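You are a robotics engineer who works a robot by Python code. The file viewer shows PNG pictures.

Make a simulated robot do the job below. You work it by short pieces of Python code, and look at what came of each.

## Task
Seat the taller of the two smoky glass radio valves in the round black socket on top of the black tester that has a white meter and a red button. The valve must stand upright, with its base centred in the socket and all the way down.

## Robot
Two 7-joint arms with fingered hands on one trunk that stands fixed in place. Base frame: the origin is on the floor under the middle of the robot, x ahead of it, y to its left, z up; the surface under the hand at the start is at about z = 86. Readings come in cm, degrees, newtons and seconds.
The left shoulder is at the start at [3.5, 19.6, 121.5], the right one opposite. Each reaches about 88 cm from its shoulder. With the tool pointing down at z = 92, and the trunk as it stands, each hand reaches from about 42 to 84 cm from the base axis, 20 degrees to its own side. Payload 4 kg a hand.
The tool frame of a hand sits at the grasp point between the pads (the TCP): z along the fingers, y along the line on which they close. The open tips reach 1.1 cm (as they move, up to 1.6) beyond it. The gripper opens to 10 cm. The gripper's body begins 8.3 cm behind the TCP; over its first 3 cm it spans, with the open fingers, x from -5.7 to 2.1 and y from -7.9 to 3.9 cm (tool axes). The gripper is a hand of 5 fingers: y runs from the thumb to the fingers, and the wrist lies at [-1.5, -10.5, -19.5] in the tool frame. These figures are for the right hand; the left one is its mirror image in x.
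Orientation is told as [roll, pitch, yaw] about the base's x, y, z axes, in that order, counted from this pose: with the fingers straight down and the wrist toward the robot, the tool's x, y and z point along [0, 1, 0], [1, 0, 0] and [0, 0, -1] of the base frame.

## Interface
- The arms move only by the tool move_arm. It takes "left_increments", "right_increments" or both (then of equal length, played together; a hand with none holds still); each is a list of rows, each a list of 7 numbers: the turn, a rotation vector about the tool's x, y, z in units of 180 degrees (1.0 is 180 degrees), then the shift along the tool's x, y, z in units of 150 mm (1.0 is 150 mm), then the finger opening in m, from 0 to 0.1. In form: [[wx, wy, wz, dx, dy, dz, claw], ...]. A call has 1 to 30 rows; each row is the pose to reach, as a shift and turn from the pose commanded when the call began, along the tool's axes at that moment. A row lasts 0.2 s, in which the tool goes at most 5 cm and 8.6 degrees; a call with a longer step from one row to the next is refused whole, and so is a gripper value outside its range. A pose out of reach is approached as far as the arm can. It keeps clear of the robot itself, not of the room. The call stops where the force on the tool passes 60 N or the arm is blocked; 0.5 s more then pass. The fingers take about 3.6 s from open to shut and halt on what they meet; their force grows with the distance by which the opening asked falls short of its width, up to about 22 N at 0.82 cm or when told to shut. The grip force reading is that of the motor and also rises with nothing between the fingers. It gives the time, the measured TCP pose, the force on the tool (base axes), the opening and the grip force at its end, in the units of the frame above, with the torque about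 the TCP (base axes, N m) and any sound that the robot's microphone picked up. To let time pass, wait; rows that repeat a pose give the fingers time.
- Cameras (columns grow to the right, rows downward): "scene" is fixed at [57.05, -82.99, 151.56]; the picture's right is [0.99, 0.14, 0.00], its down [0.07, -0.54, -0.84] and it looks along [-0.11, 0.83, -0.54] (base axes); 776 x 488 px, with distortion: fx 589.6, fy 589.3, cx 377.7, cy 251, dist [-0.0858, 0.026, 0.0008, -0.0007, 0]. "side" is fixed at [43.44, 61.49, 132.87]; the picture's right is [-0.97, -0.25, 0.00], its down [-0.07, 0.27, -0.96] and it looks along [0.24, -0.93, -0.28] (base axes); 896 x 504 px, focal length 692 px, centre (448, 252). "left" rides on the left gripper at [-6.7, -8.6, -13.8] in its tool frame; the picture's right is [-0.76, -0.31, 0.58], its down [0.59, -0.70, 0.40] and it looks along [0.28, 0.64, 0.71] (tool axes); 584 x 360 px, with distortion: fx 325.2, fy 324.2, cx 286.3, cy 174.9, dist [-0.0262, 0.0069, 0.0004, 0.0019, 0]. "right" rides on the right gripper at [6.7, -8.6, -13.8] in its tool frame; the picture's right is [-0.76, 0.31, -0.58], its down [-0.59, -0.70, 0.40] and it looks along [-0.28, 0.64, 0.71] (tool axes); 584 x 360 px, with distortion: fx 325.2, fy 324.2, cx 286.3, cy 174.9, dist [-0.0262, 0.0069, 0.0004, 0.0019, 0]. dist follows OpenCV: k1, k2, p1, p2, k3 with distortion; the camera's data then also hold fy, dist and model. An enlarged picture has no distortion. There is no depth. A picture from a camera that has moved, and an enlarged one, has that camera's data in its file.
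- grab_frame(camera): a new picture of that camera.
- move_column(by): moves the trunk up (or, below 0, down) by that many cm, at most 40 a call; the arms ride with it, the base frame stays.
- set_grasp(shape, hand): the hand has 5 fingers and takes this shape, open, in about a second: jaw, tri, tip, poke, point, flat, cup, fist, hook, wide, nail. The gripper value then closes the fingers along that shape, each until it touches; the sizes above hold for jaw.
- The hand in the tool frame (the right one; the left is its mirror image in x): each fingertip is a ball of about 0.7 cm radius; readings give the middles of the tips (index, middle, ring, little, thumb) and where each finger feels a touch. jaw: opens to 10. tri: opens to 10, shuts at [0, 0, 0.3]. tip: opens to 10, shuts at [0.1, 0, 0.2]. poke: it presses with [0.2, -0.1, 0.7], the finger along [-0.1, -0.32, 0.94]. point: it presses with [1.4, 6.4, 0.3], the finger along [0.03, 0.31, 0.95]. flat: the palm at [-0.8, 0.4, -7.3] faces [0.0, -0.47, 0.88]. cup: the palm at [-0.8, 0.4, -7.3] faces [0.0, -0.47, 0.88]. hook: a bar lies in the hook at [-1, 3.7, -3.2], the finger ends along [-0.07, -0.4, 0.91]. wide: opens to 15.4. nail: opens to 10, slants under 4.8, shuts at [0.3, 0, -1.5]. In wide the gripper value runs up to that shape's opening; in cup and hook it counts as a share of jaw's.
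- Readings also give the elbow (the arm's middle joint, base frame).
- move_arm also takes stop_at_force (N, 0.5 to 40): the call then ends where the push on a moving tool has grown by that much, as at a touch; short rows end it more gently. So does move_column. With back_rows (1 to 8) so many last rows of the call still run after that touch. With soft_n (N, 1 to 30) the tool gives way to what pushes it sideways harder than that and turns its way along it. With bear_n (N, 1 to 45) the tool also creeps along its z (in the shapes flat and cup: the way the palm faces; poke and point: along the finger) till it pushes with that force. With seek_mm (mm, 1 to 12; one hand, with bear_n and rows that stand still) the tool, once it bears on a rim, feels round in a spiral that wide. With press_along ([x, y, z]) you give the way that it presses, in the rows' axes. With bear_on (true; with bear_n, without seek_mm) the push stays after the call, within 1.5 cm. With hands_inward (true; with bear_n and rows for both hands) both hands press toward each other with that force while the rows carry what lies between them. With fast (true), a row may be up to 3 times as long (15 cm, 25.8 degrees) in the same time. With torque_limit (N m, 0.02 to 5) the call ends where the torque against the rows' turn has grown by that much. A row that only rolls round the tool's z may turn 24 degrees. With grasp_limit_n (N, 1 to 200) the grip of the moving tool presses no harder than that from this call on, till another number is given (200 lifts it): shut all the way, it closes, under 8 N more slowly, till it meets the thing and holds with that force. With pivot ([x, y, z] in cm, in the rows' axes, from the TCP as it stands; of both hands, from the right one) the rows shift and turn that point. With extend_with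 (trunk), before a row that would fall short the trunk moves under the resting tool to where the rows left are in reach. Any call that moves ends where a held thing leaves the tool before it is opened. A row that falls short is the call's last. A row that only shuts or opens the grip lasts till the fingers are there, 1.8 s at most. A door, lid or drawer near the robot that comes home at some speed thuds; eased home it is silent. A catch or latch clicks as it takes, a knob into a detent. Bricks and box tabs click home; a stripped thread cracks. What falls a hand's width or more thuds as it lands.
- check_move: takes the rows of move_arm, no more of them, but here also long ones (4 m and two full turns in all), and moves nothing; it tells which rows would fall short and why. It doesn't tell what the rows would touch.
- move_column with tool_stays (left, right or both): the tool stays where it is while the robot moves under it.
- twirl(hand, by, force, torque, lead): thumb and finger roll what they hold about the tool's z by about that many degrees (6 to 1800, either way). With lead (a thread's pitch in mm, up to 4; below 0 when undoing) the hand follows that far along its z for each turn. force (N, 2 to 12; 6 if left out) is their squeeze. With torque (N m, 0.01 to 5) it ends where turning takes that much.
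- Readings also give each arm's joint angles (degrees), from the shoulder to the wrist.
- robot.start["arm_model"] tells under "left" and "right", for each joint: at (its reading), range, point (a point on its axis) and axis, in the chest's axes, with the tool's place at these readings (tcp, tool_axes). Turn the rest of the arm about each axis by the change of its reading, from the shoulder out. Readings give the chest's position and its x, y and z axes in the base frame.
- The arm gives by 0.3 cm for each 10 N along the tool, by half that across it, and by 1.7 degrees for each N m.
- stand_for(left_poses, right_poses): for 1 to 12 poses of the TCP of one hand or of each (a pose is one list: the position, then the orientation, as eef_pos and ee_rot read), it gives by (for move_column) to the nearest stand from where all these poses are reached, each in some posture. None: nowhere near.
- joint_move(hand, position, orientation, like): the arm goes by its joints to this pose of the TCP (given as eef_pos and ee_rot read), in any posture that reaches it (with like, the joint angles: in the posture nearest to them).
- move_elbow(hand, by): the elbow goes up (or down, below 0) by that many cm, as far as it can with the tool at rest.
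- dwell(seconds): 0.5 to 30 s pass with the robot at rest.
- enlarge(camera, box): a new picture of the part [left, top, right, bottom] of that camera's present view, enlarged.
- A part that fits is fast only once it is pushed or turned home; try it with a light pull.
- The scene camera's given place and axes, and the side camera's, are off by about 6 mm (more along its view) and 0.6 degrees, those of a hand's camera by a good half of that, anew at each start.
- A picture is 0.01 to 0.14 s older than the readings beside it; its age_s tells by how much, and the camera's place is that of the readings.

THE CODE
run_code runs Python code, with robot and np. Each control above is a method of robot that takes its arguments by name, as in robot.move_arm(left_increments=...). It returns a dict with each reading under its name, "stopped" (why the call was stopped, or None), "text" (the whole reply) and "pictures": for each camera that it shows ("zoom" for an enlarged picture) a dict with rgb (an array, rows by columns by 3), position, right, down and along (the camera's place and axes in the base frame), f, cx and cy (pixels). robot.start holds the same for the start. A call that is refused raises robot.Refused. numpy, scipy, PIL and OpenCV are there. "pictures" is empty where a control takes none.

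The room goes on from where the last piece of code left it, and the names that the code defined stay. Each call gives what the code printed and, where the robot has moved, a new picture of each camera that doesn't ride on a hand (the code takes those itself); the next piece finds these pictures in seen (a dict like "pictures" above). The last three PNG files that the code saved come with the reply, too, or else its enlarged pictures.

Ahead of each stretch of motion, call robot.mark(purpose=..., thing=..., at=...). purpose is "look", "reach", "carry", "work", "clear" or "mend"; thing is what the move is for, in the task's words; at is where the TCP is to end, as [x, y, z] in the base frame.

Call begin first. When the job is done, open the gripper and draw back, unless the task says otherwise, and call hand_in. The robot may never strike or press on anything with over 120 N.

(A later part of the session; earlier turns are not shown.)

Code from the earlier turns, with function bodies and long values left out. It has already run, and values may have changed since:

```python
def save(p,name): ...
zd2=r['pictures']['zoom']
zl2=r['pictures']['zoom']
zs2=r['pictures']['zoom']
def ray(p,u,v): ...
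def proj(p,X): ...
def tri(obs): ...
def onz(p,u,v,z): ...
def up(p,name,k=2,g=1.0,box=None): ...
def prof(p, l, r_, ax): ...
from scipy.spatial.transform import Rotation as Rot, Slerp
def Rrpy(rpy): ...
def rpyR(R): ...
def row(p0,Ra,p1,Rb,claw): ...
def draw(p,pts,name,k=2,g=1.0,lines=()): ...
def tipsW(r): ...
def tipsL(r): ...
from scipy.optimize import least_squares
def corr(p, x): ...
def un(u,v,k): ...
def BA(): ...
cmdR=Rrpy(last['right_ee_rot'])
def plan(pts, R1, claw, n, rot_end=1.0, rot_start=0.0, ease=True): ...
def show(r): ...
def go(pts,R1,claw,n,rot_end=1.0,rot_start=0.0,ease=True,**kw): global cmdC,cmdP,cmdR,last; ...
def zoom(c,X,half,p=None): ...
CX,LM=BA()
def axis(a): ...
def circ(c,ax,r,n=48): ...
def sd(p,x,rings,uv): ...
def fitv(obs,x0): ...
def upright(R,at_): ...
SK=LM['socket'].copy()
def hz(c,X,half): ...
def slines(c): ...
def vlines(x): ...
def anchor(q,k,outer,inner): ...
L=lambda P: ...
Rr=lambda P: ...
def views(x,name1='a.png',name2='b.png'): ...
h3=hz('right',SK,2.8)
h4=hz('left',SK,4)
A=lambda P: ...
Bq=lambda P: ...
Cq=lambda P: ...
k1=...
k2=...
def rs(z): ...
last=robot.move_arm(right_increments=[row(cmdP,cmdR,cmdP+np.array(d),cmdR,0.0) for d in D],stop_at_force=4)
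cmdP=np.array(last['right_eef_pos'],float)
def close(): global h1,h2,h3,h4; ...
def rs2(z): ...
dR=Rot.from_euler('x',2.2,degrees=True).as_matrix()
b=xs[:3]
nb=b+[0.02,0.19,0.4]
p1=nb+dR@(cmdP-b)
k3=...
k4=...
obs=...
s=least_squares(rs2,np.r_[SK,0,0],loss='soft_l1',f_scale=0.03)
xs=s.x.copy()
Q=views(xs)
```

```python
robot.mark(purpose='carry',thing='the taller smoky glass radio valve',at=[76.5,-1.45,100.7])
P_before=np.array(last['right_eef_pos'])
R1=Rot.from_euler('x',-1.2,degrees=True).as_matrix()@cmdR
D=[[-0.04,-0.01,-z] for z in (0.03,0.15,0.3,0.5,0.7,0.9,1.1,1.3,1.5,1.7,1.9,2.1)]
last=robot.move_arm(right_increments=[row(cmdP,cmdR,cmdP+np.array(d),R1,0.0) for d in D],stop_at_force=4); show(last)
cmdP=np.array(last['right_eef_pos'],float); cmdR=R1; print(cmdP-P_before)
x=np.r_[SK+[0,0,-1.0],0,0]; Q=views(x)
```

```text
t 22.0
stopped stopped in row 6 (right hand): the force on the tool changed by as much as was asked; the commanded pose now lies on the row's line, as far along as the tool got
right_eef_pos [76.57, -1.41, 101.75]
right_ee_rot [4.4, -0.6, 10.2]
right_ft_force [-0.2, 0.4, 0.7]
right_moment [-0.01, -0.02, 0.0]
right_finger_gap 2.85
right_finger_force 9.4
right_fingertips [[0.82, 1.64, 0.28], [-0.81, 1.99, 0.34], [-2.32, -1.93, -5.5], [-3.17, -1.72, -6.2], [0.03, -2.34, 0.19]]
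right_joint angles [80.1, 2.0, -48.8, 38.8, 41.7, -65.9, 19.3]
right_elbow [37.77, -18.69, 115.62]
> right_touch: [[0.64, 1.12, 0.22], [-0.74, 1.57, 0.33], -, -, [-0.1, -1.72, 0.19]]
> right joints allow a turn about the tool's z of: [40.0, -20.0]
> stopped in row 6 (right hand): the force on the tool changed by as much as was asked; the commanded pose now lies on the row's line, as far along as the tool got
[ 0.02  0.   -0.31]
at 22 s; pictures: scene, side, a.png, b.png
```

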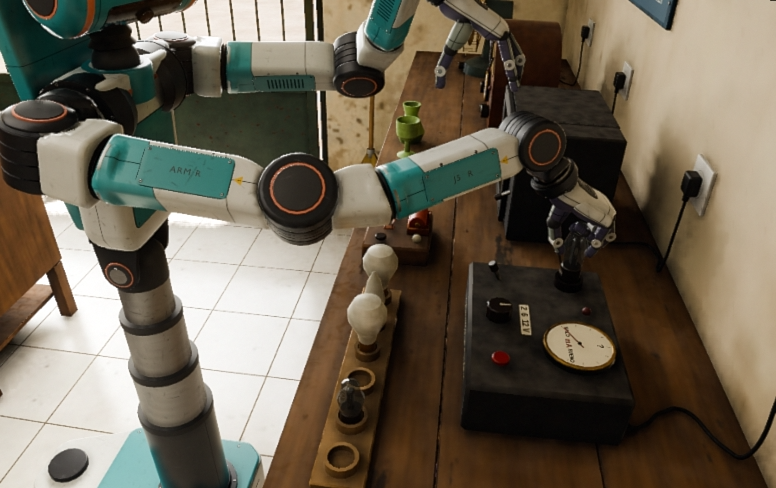

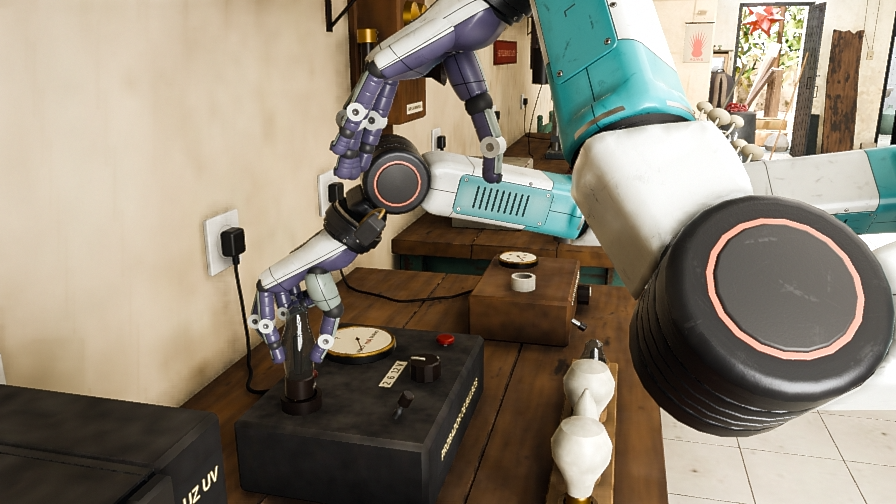

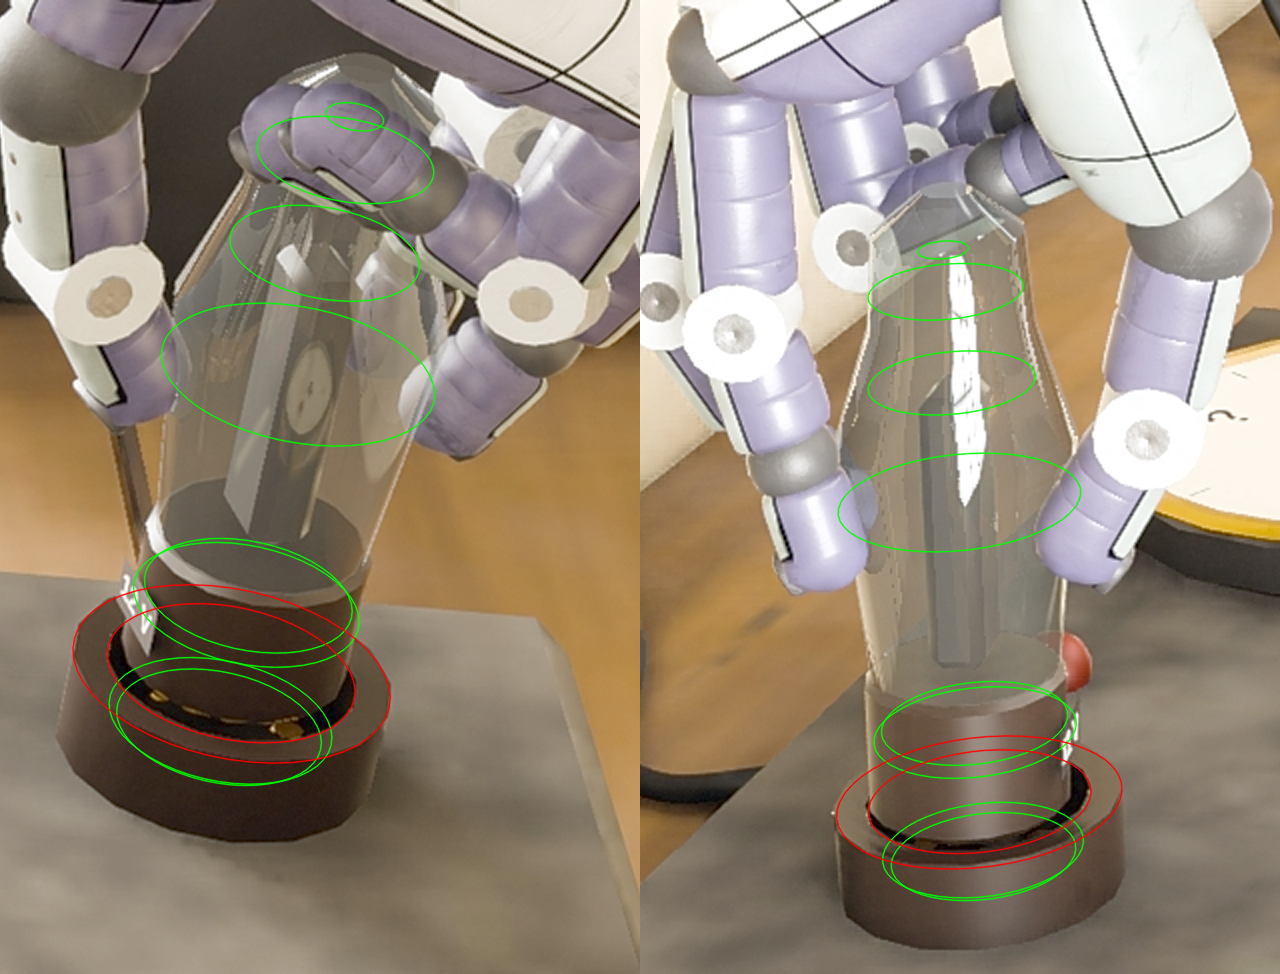

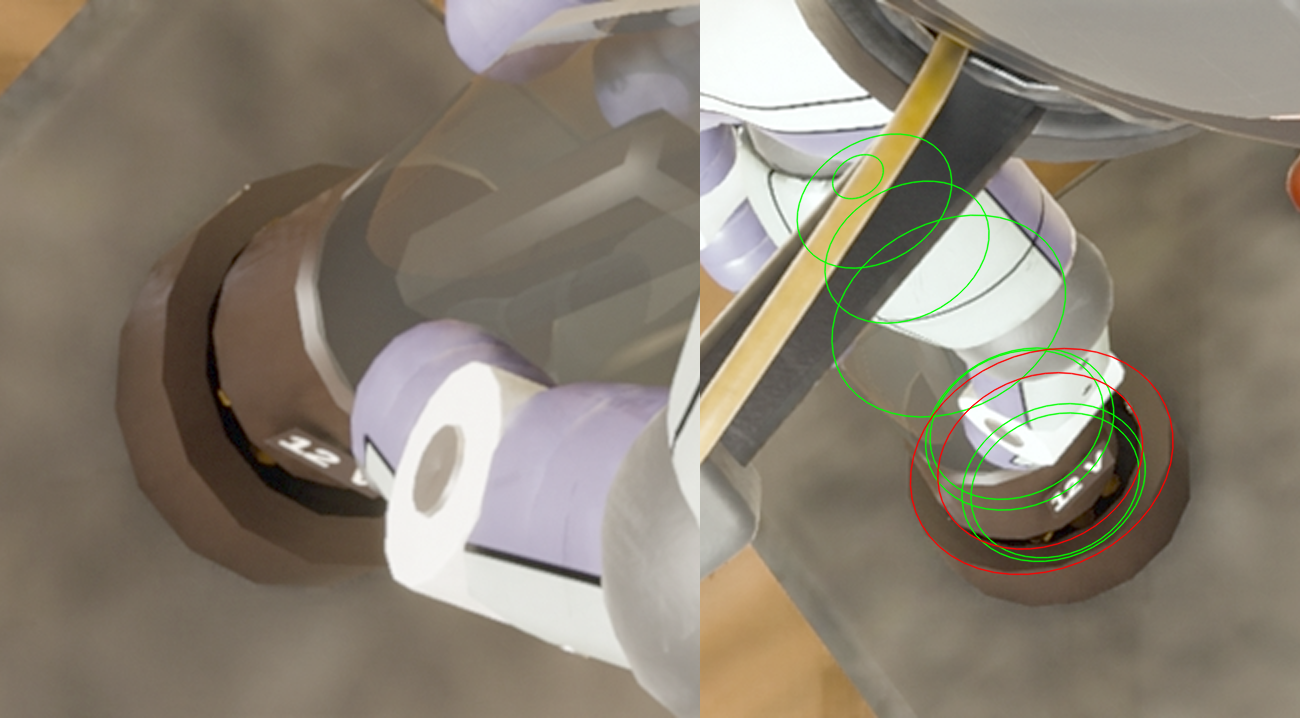

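```python
p1=cmdP+[-0.02,-0.09,0.25]
robot.mark(purpose='mend',thing='the taller smoky glass radio valve',at=[round(float(v),1) for v in p1])
r=go([p1],cmdR,0.0,2)
close()
```

```text
t 22.8
stopped None
right_eef_pos [76.55, -1.67, 101.99]
right_ee_rot [4.5, -0.8, 10.1]
right_ft_force [-0.7, 0.1, 0.0]
right_moment [0.04, -0.01, 0.0]
right_finger_gap 2.85
right_finger_force 9.8
right_fingertips [[0.82, 1.64, 0.28], [-0.81, 1.99, 0.34], [-2.32, -1.93, -5.5], [-3.17, -1.72, -6.2], [0.03, -2.34, 0.19]]
right_joint angles [80.2, 2.2, -48.7, 39.3, 41.7, -66.3, 19.4]
right_elbow [37.43, -18.7, 115.68]
> right_touch: [[0.59, 1.17, 0.38], [-0.76, 1.65, 0.34], -, -, [-0.13, -1.77, 0.22]]
> right joints allow a turn about the tool's z of: [40.0, -30.0]
-515.5 -515.5 352.5 352.5
at 23 s; pictures: scene, side, a.png, b.png, c.png
```

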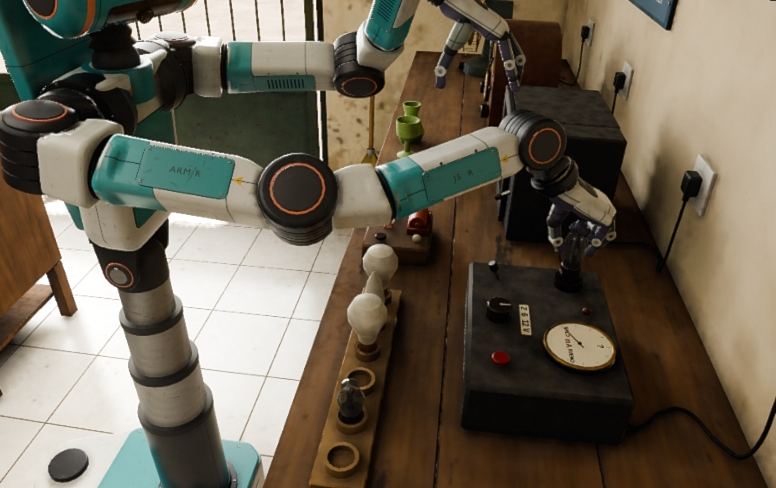

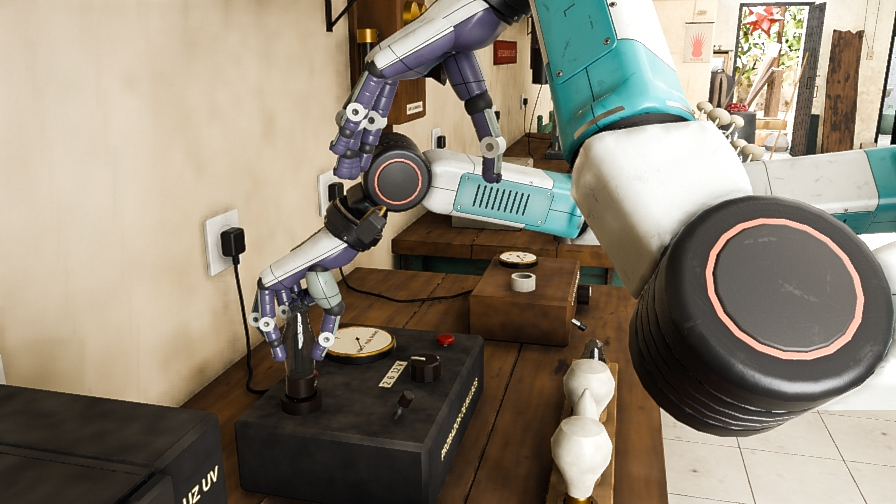

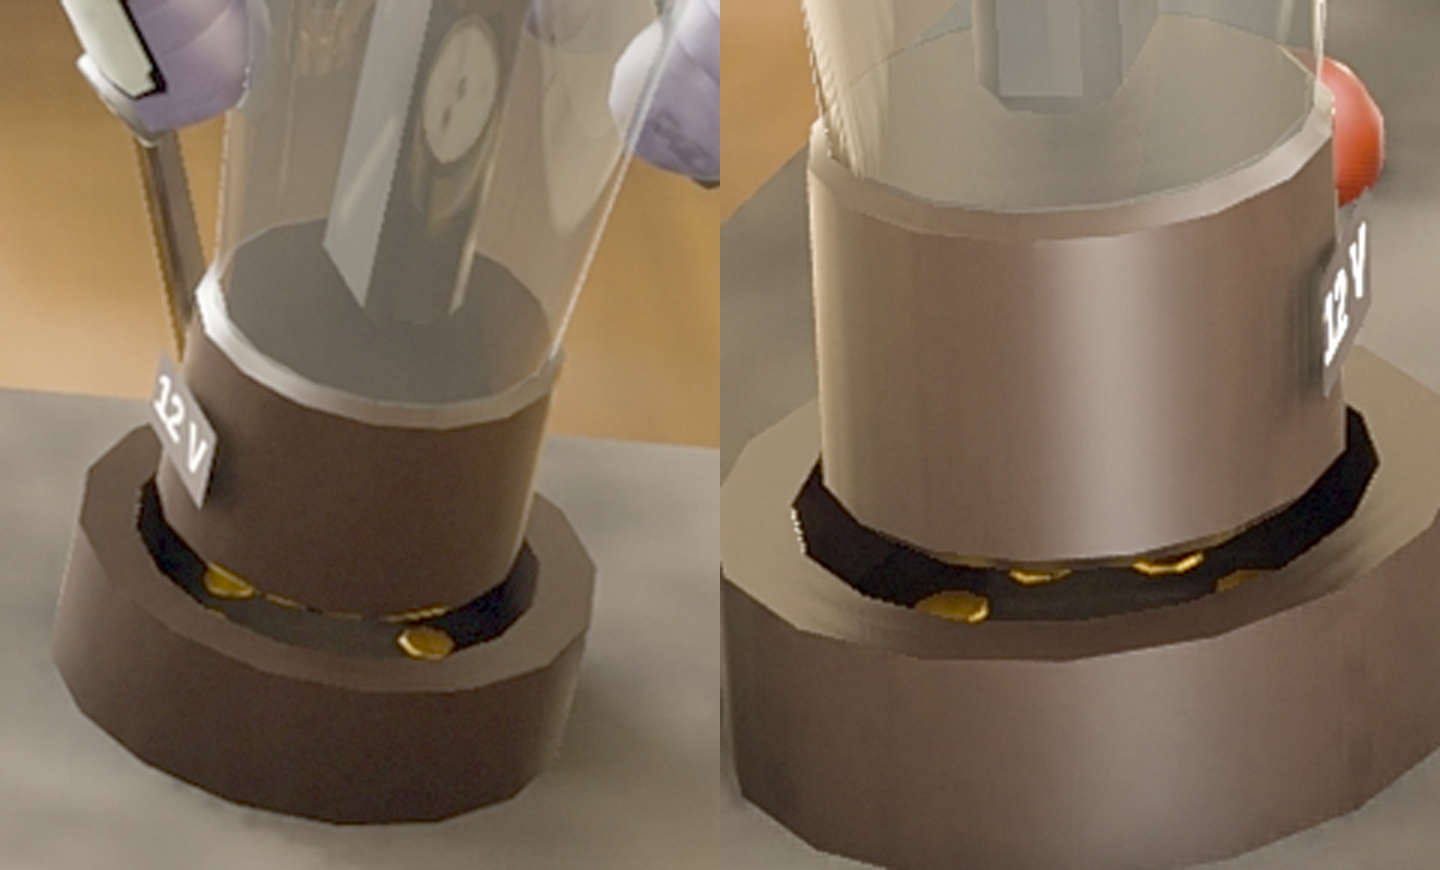

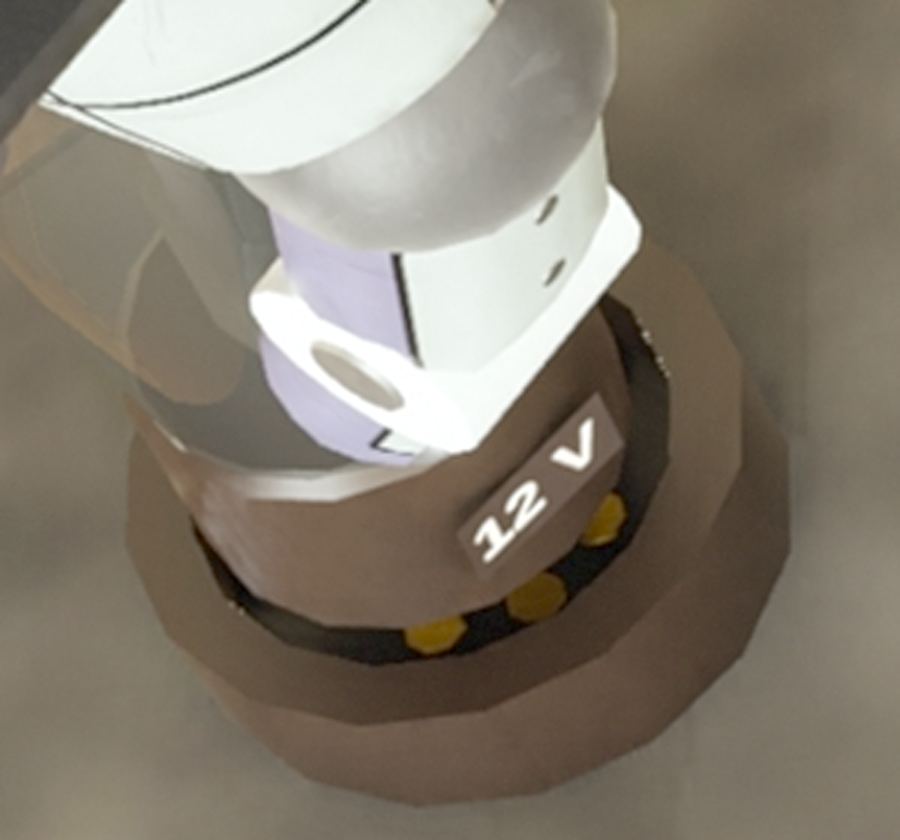

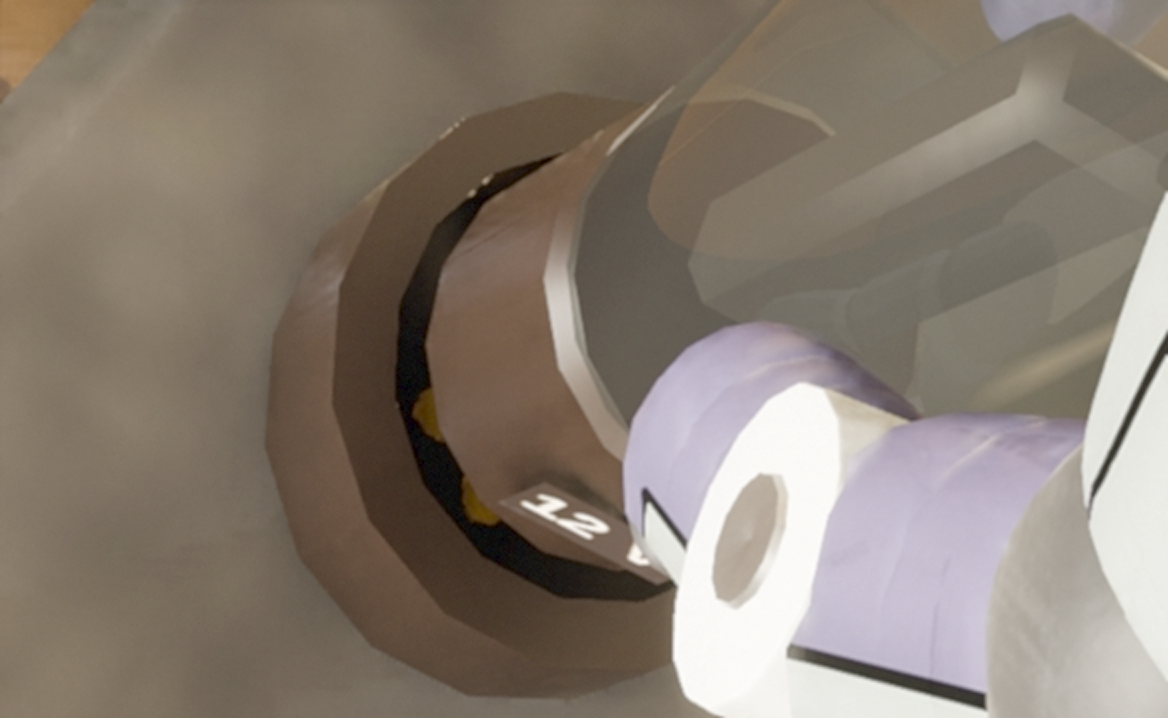

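```python
k3=anchor(corr(h3,CX['right']),2,[(565,91),(463,120),(386,187),(339,286),(332,403),(366,520),(439,616)],[(486,180),(428,237),(399,314),(396,403),(422,489),(479,560),(557,600),(646,602)])
obs=[(k1,3,['b1'],A([(157,492),(176,537),(219,574),(279,602),(346,616),(414,614),(469,599),(509,572)])),
(k1,3,['b1','b2'],A([(187,340),(158,476),(550,405),(522,534)])),
(k1,3,['b2'],A([(196,294),(212,341),(254,383),(312,412),(382,427),(451,429),(510,416),(551,389)])),
(k2,3,['b1'],Bq([(825,484),(864,523),(937,550),(1039,561),(1147,554),(1244,529),(1314,488),(1346,444)])),
(k2,3,['b1','b2'],Bq([(809,200),(821,430),(1335,170),(1345,400)])),
(k2,3,['b2'],Bq([(808,159),(847,203),(923,230),(1026,241),(1136,233),(1234,205),(1303,164)])),
(k3,2,['b1'],[(485,204),(442,266),(425,343),(438,426),(478,499),(541,552),(612,571)]),
(k3,2,['b1','b2'],[(590,138),(520,182)]),
(k3,2,['b2'],[(562,200),(544,280),(559,369),(602,441)]),
(k4,3,['b1'],Cq([(259,598),(335,628),(423,628),(510,599),(581,544),(624,469),(630,393)])),
(k4,3,['b1','b2'],Cq([(195,522),(150,447),(602,312)])),
(k4,3,['b2'],Cq([(180,466),(248,499),(338,501)]))]
s=least_squares(rs2,np.r_[SK,0,0],loss='soft_l1',f_scale=0.03)
print((s.x[:3]-SK).round(3),np.degrees(s.x[3:5]).round(1),s.fun.std()); xs=s.x.copy()
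```

```text
anchor [-0.03  0.02] [ 0.03  0.02  0.01 -0.   -0.01  0.    0.03  0.    0.   -0.02 -0.02  0.
  0.02  0.01  0.01]
[-0.039  0.063  0.202] [-0.4 -1.7] 0.020037488024709935
at 23 s; pictures: none, as the robot has not moved
```

```python
robot.mark(purpose='carry',thing='the taller smoky glass radio valve',at=[76.55,-1.6,100.7])
P_before=np.array(last['right_eef_pos'])
D=[[0.0,-0.02,-z] for z in (0.15,0.3,0.5,0.7,0.9,1.1,1.3,1.5,1.7,1.9,2.1)]
last=robot.move_arm(right_increments=[row(cmdP,cmdR,cmdP+np.array(d),cmdR,0.0) for d in D],stop_at_force=4); show(last)
cmdP=np.array(last['right_eef_pos'],float); print(cmdP-P_before)
x=np.r_[SK+[0,0,-1.0],0,0]; Q=views(x)
```

```text
t 25.2
stopped stopped in row 10 (right hand): the force on the tool changed by as much as was asked; the commanded pose now lies on the row's line, as far along as the tool got
right_eef_pos [76.5, -1.57, 100.73]
right_ee_rot [4.3, -0.8, 10.1]
right_ft_force [-0.2, 0.1, 1.0]
right_moment [0.01, 0.0, -0.02]
right_finger_gap 2.9
right_finger_force 10.1
right_fingertips [[0.82, 1.64, 0.28], [-0.81, 1.99, 0.34], [-2.32, -1.93, -5.5], [-3.17, -1.72, -6.2], [0.03, -2.34, 0.19]]
right_joint angles [79.1, 2.1, -48.7, 39.1, 41.2, -65.2, 19.3]
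right_elbow [37.25, -18.76, 115.32]
> right_touch: [[0.48, 1.05, 0.28], [-0.79, 1.61, 0.24], -, -, [-0.08, -1.8, 0.18]]
> right joints allow a turn about the tool's z of: [40.0, -20.0]
> stopped in row 10 (right hand): the force on the tool changed by as much as was asked; the commanded pose now lies on the row's line, as far along as the tool got
[-0.05  0.1  -1.26]
at 25 s; pictures: scene, side, a.png, b.png
```

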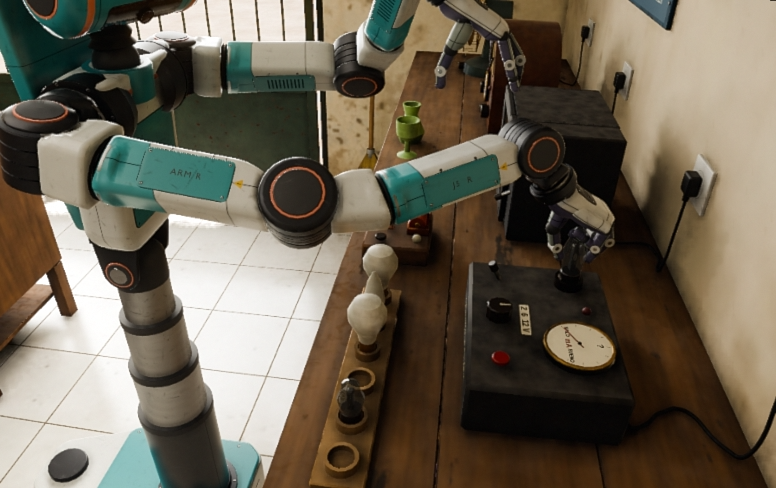

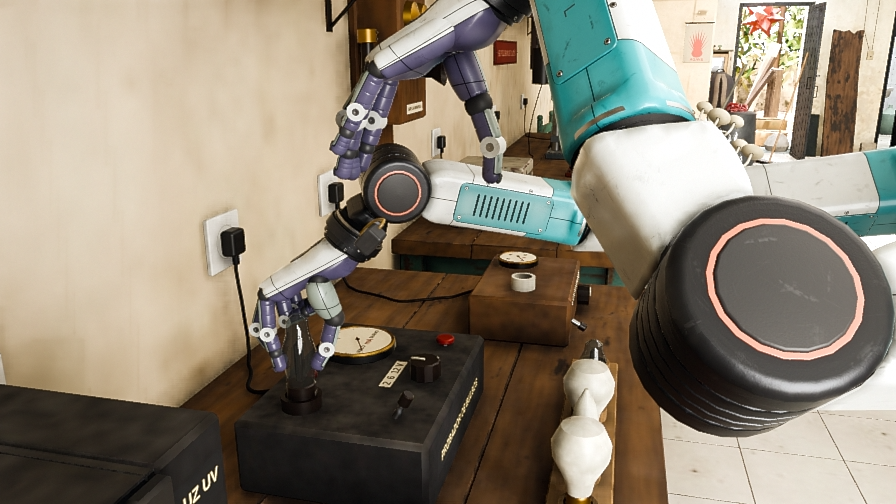

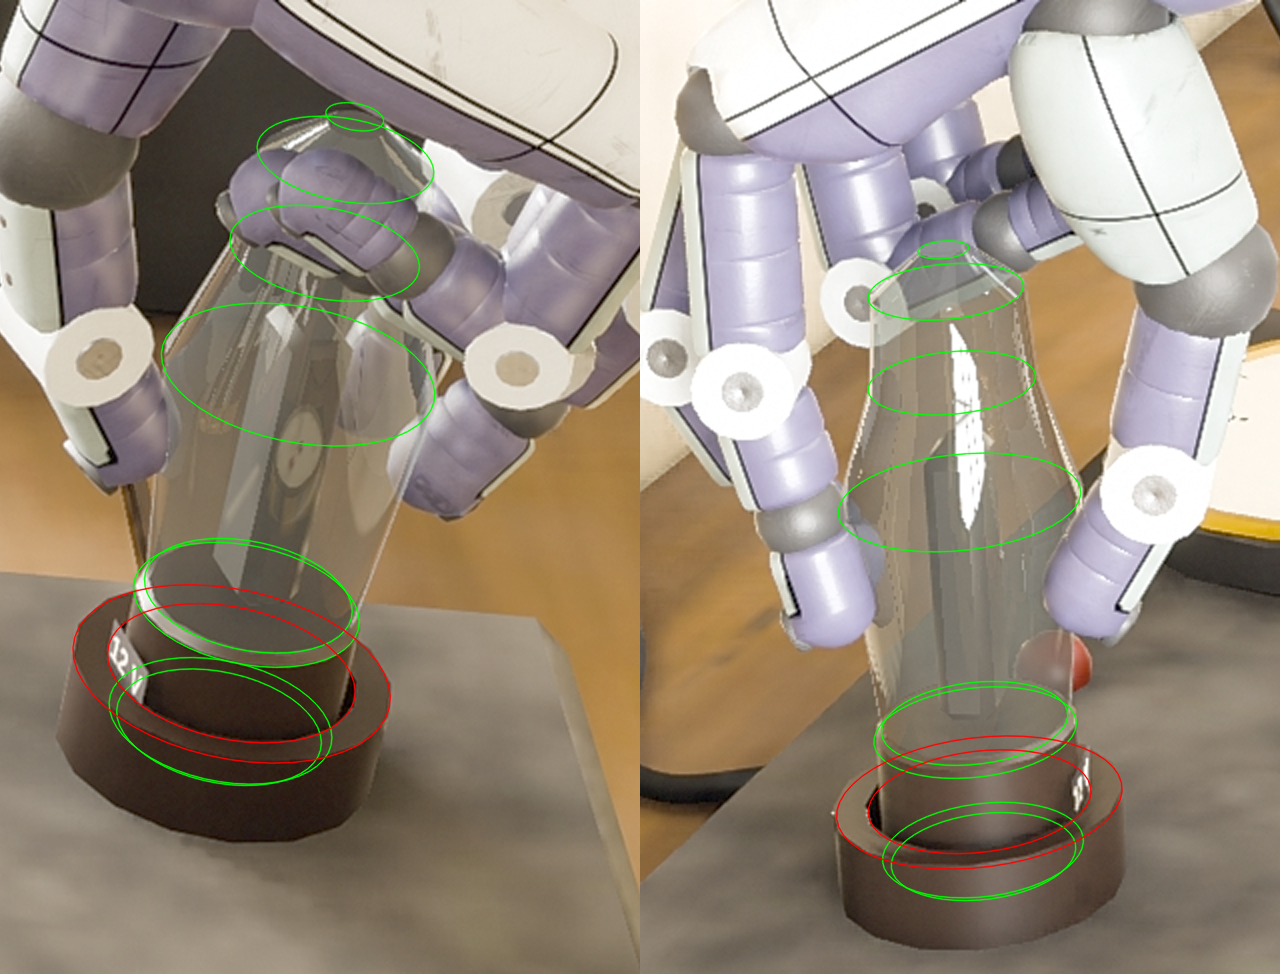

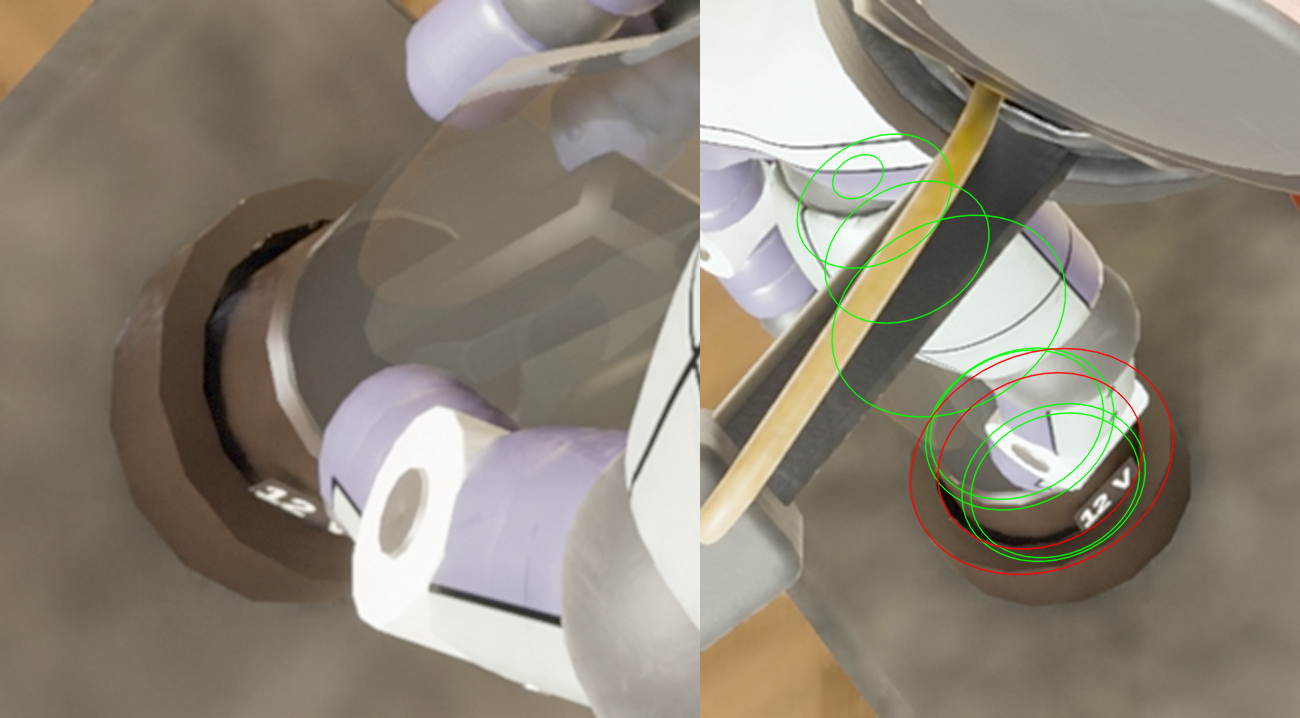

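```python
def withcam(g,q):
    g=dict(g)
    for k in ('position','right','down','along'): g[k]=q[k]
    return g
cs=[(withcam(zs2,k1),[(342,235),(374,230),(411,241),(429,262)]),(withcam(zd2,k2),[(394,254),(438,233),(495,229)]),(corr(zl2,CX['left']),[(274,145),(301,157),(307,183),(289,209),(256,218),(229,207),(223,180),(242,155)])]
f=lambda z:[np.linalg.norm(onz(p,*u,z[0])[:2]-SK[:2])-z[1] for p,U in cs for u in U]
s=least_squares(f,[95.4,1.0]); print('contacts: depth below rim',SK[2]-s.x[0],'radius',s.x[1],s.fun.round(2))
o,d=ray(withcam(zd2,k2),478,200)
for dz in (0.9,1.0,1.1,1.2): print(dz,np.linalg.norm(onz(withcam(zd2,k2),478,200,SK[2]-dz)[:2]-SK[:2]))
close()
```

```text
contacts: depth below rim 0.9688693466342784 radius 0.9822925706318614 [-0.02 -0.04 -0.03 -0.01  0.02 -0.01  0.    0.   -0.06 -0.08 -0.03  0.01
  0.09  0.11  0.06]
0.9 1.65243466963516
1.0 1.8453250251214703
1.1 2.0386413108430146
1.2 2.2322728720344234
-526.8 -515.5 358.1 352.5
at 25 s; pictures: a.png, b.png, c.png
```

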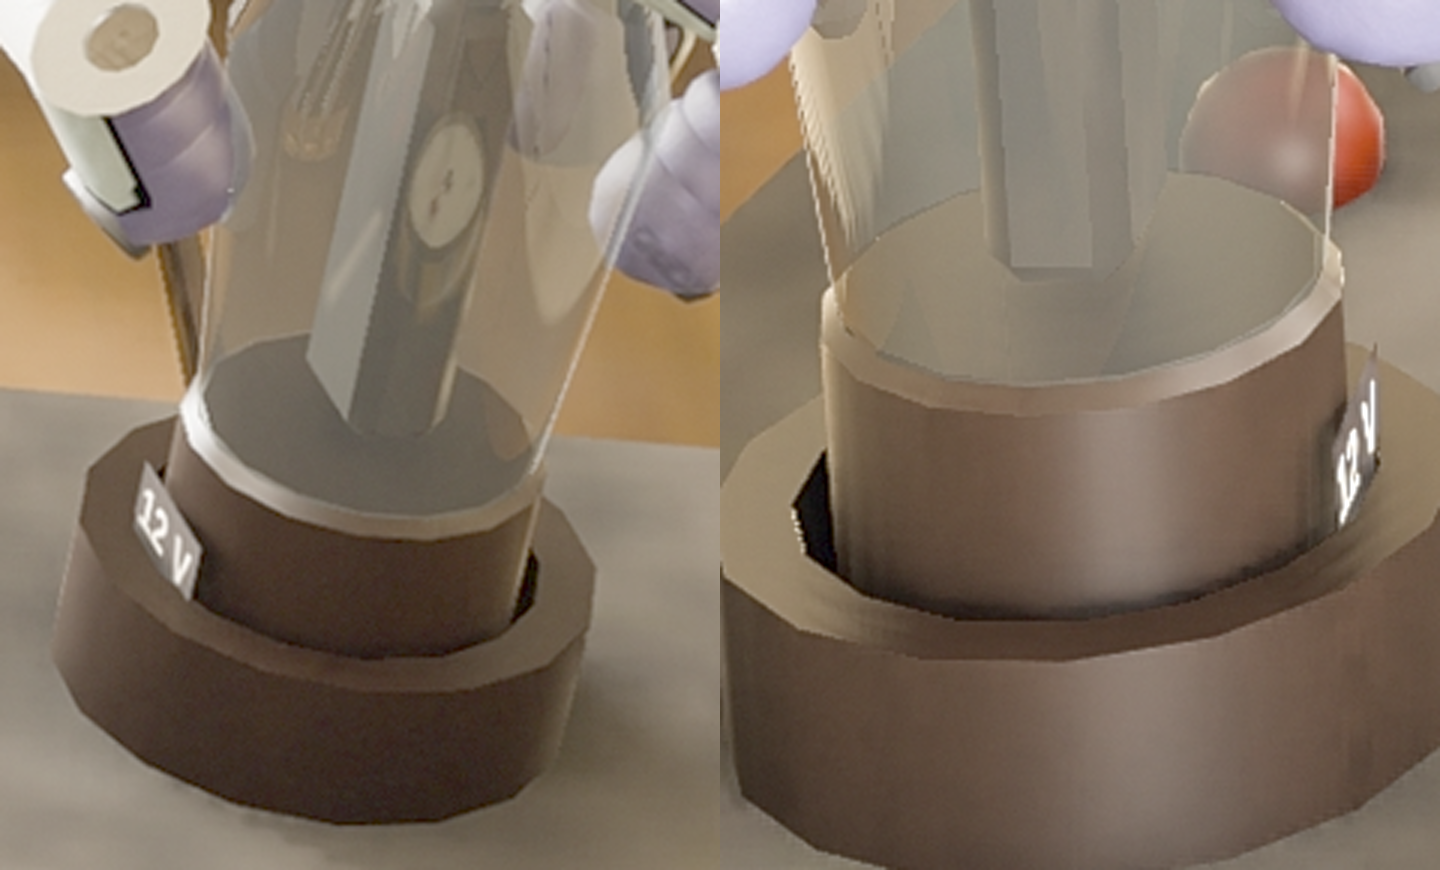

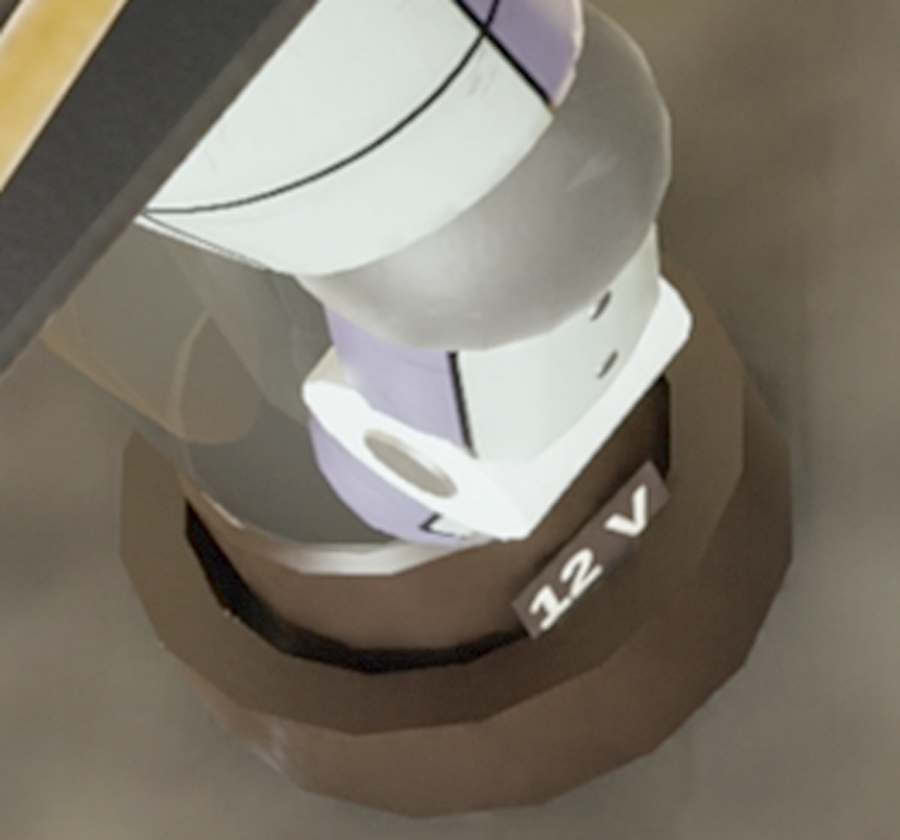

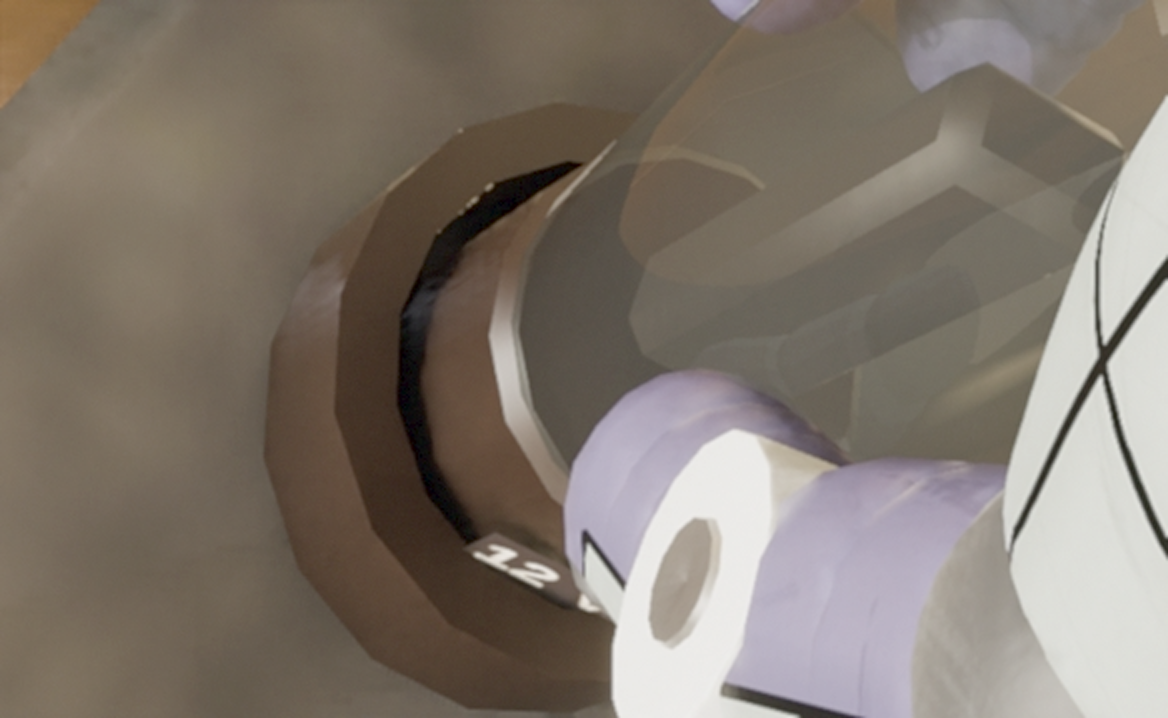

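```python
cmdR=Rrpy(last['right_ee_rot'])
xt=cmdR[:,0].copy(); xt[2]=0; xt/=np.linalg.norm(xt)
P0=cmdP.copy(); Rf=Rrpy([15,-3,10])
cmdP=P0-0.4*xt+[0,0,0.1]
_,W=plan([cmdP-1.0*xt+[0,0,6],cmdP-5*xt+[0,0,11],[72,-14,113]],Rf,0.065,10)
cmdP=P0
sl=Slerp([0,1],Rot.from_matrix([cmdR,Rf]))
poses=[(P0,cmdR,0.043),(P0-0.2*xt,cmdR,0.05),(P0-0.4*xt+[0,0,0.1],cmdR,0.056)]+[(w,sl((i+1)/len(W)).as_matrix(),0.07) for i,w in enumerate(W)]
hs=[0,2.4,6.3,8.35,9.9,10.6];rr=[1.6,1.6,1.9,1.3,1.2,0.4];H=np.linspace(0,10.6,60);RR=np.interp(H,hs,rr)
for p,R,c in poses[2:]:
    T=p+np.array([[0.9,3.4,0.4],[-0.9,3.4,0.4],[0,-3.5,0.35],[-2.3,0,-4]])@R.T
    print(p.round(1),[round(float(np.min(np.hypot(np.maximum(np.linalg.norm(t[:2]-SK[:2])-RR,0),t[2]-(SK[2]-1+H)))-0.75),1) for t in T])
rel=[row(cmdP,cmdR,p,R,c) for p,R,c in poses]
print(robot.check_move(right_increments=rel)['text'])
```

```text
[ 76.6  -2.  100.8] [1.1, 1.0, 0.9, 0.5]
[ 76.6  -2.1 101.6] [1.0, 1.0, 0.8, 0.7]
[ 76.6  -2.5 103. ] [1.1, 1.2, 1.0, 1.7]
[ 76.7  -3.2 105. ] [1.4, 1.9, 1.7, 3.6]
[ 76.6  -4.5 107.2] [2.1, 2.9, 2.9, 6.1]
[ 76.2  -6.3 109.3] [4.0, 4.9, 5.3, 8.9]
[ 75.4  -8.4 111. ] [6.1, 7.1, 8.0, 11.5]
[ 74.4 -10.5 112. ] [8.1, 9.1, 10.5, 13.8]
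[ 73.3 -12.2 112.6] [9.6, 10.7, 12.5, 15.6]
[ 72.5 -13.4 112.9] [10.8, 11.8, 13.9, 16.8]
[ 72. -14. 113.] [11.3, 12.4, 14.6, 17.5]
every row is in reach
right fingertips at the last pose, as now bent (base frame): [[73.5, -12.9, 113.0], [74.2, -14.4, 112.6], [70.6, -17.9, 117.6], [70.9, -18.9, 118.1], [69.8, -14.3, 112.7]]
at 25 s; pictures: scene, side
```

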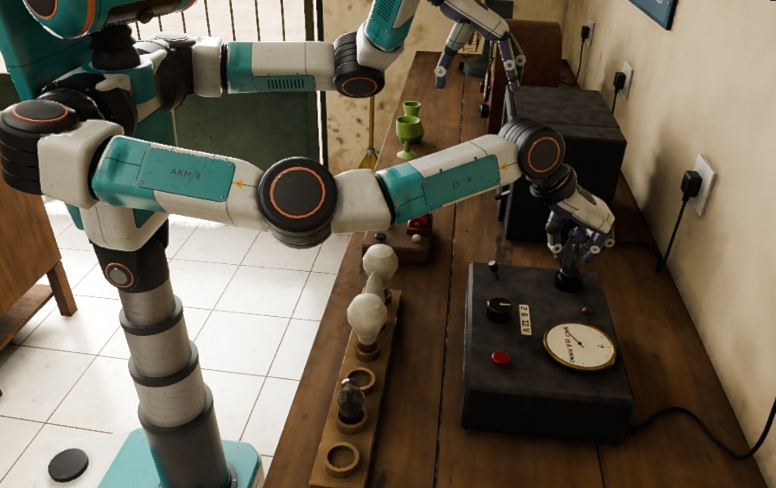

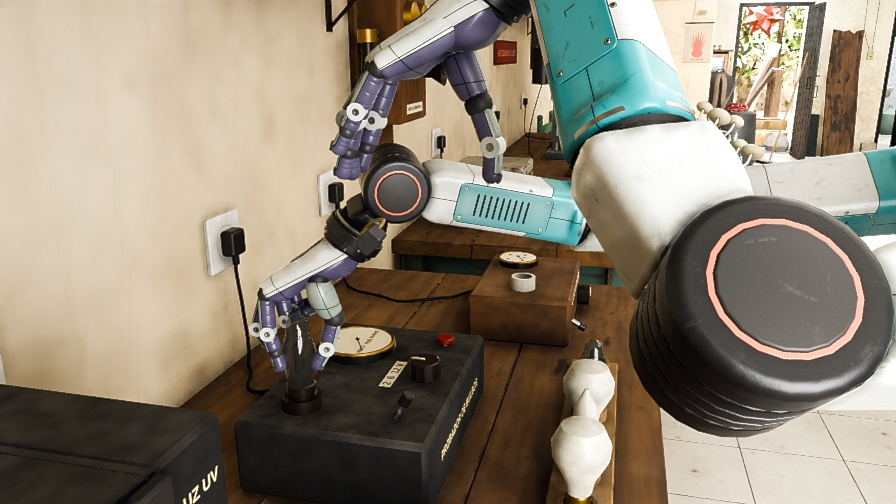

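```python
robot.mark(purpose='clear',thing='the taller smoky glass radio valve',at=[72,-14,113])
last=robot.move_arm(right_increments=rel[:3]); show(last)
cmdP=poses[2][0].copy()
Q=views(np.r_[SK+[0,0,-1.0],0,0])
```

```text
t 27.4
stopped None
right_eef_pos [76.59, -1.83, 100.81]
right_ee_rot [4.3, -0.8, 10.1]
right_ft_force [0.3, -0.2, 0.7]
right_moment [-0.02, -0.01, -0.01]
right_finger_gap 5.65
right_finger_force 0.1
right_fingertips [[0.86, 3.4, 0.38], [-0.92, 3.56, 0.45], [-2.44, -1.7, -4.0], [-3.25, -1.57, -4.85], [0.07, -3.5, 0.27]]
right_joint angles [79.2, 2.4, -48.5, 38.9, 41.4, -65.1, 18.8]
right_elbow [37.42, -18.71, 115.53]
> right joints allow a turn about the tool's z of: [40.0, -20.0]
at 27 s; pictures: scene, side, a.png, b.png
```

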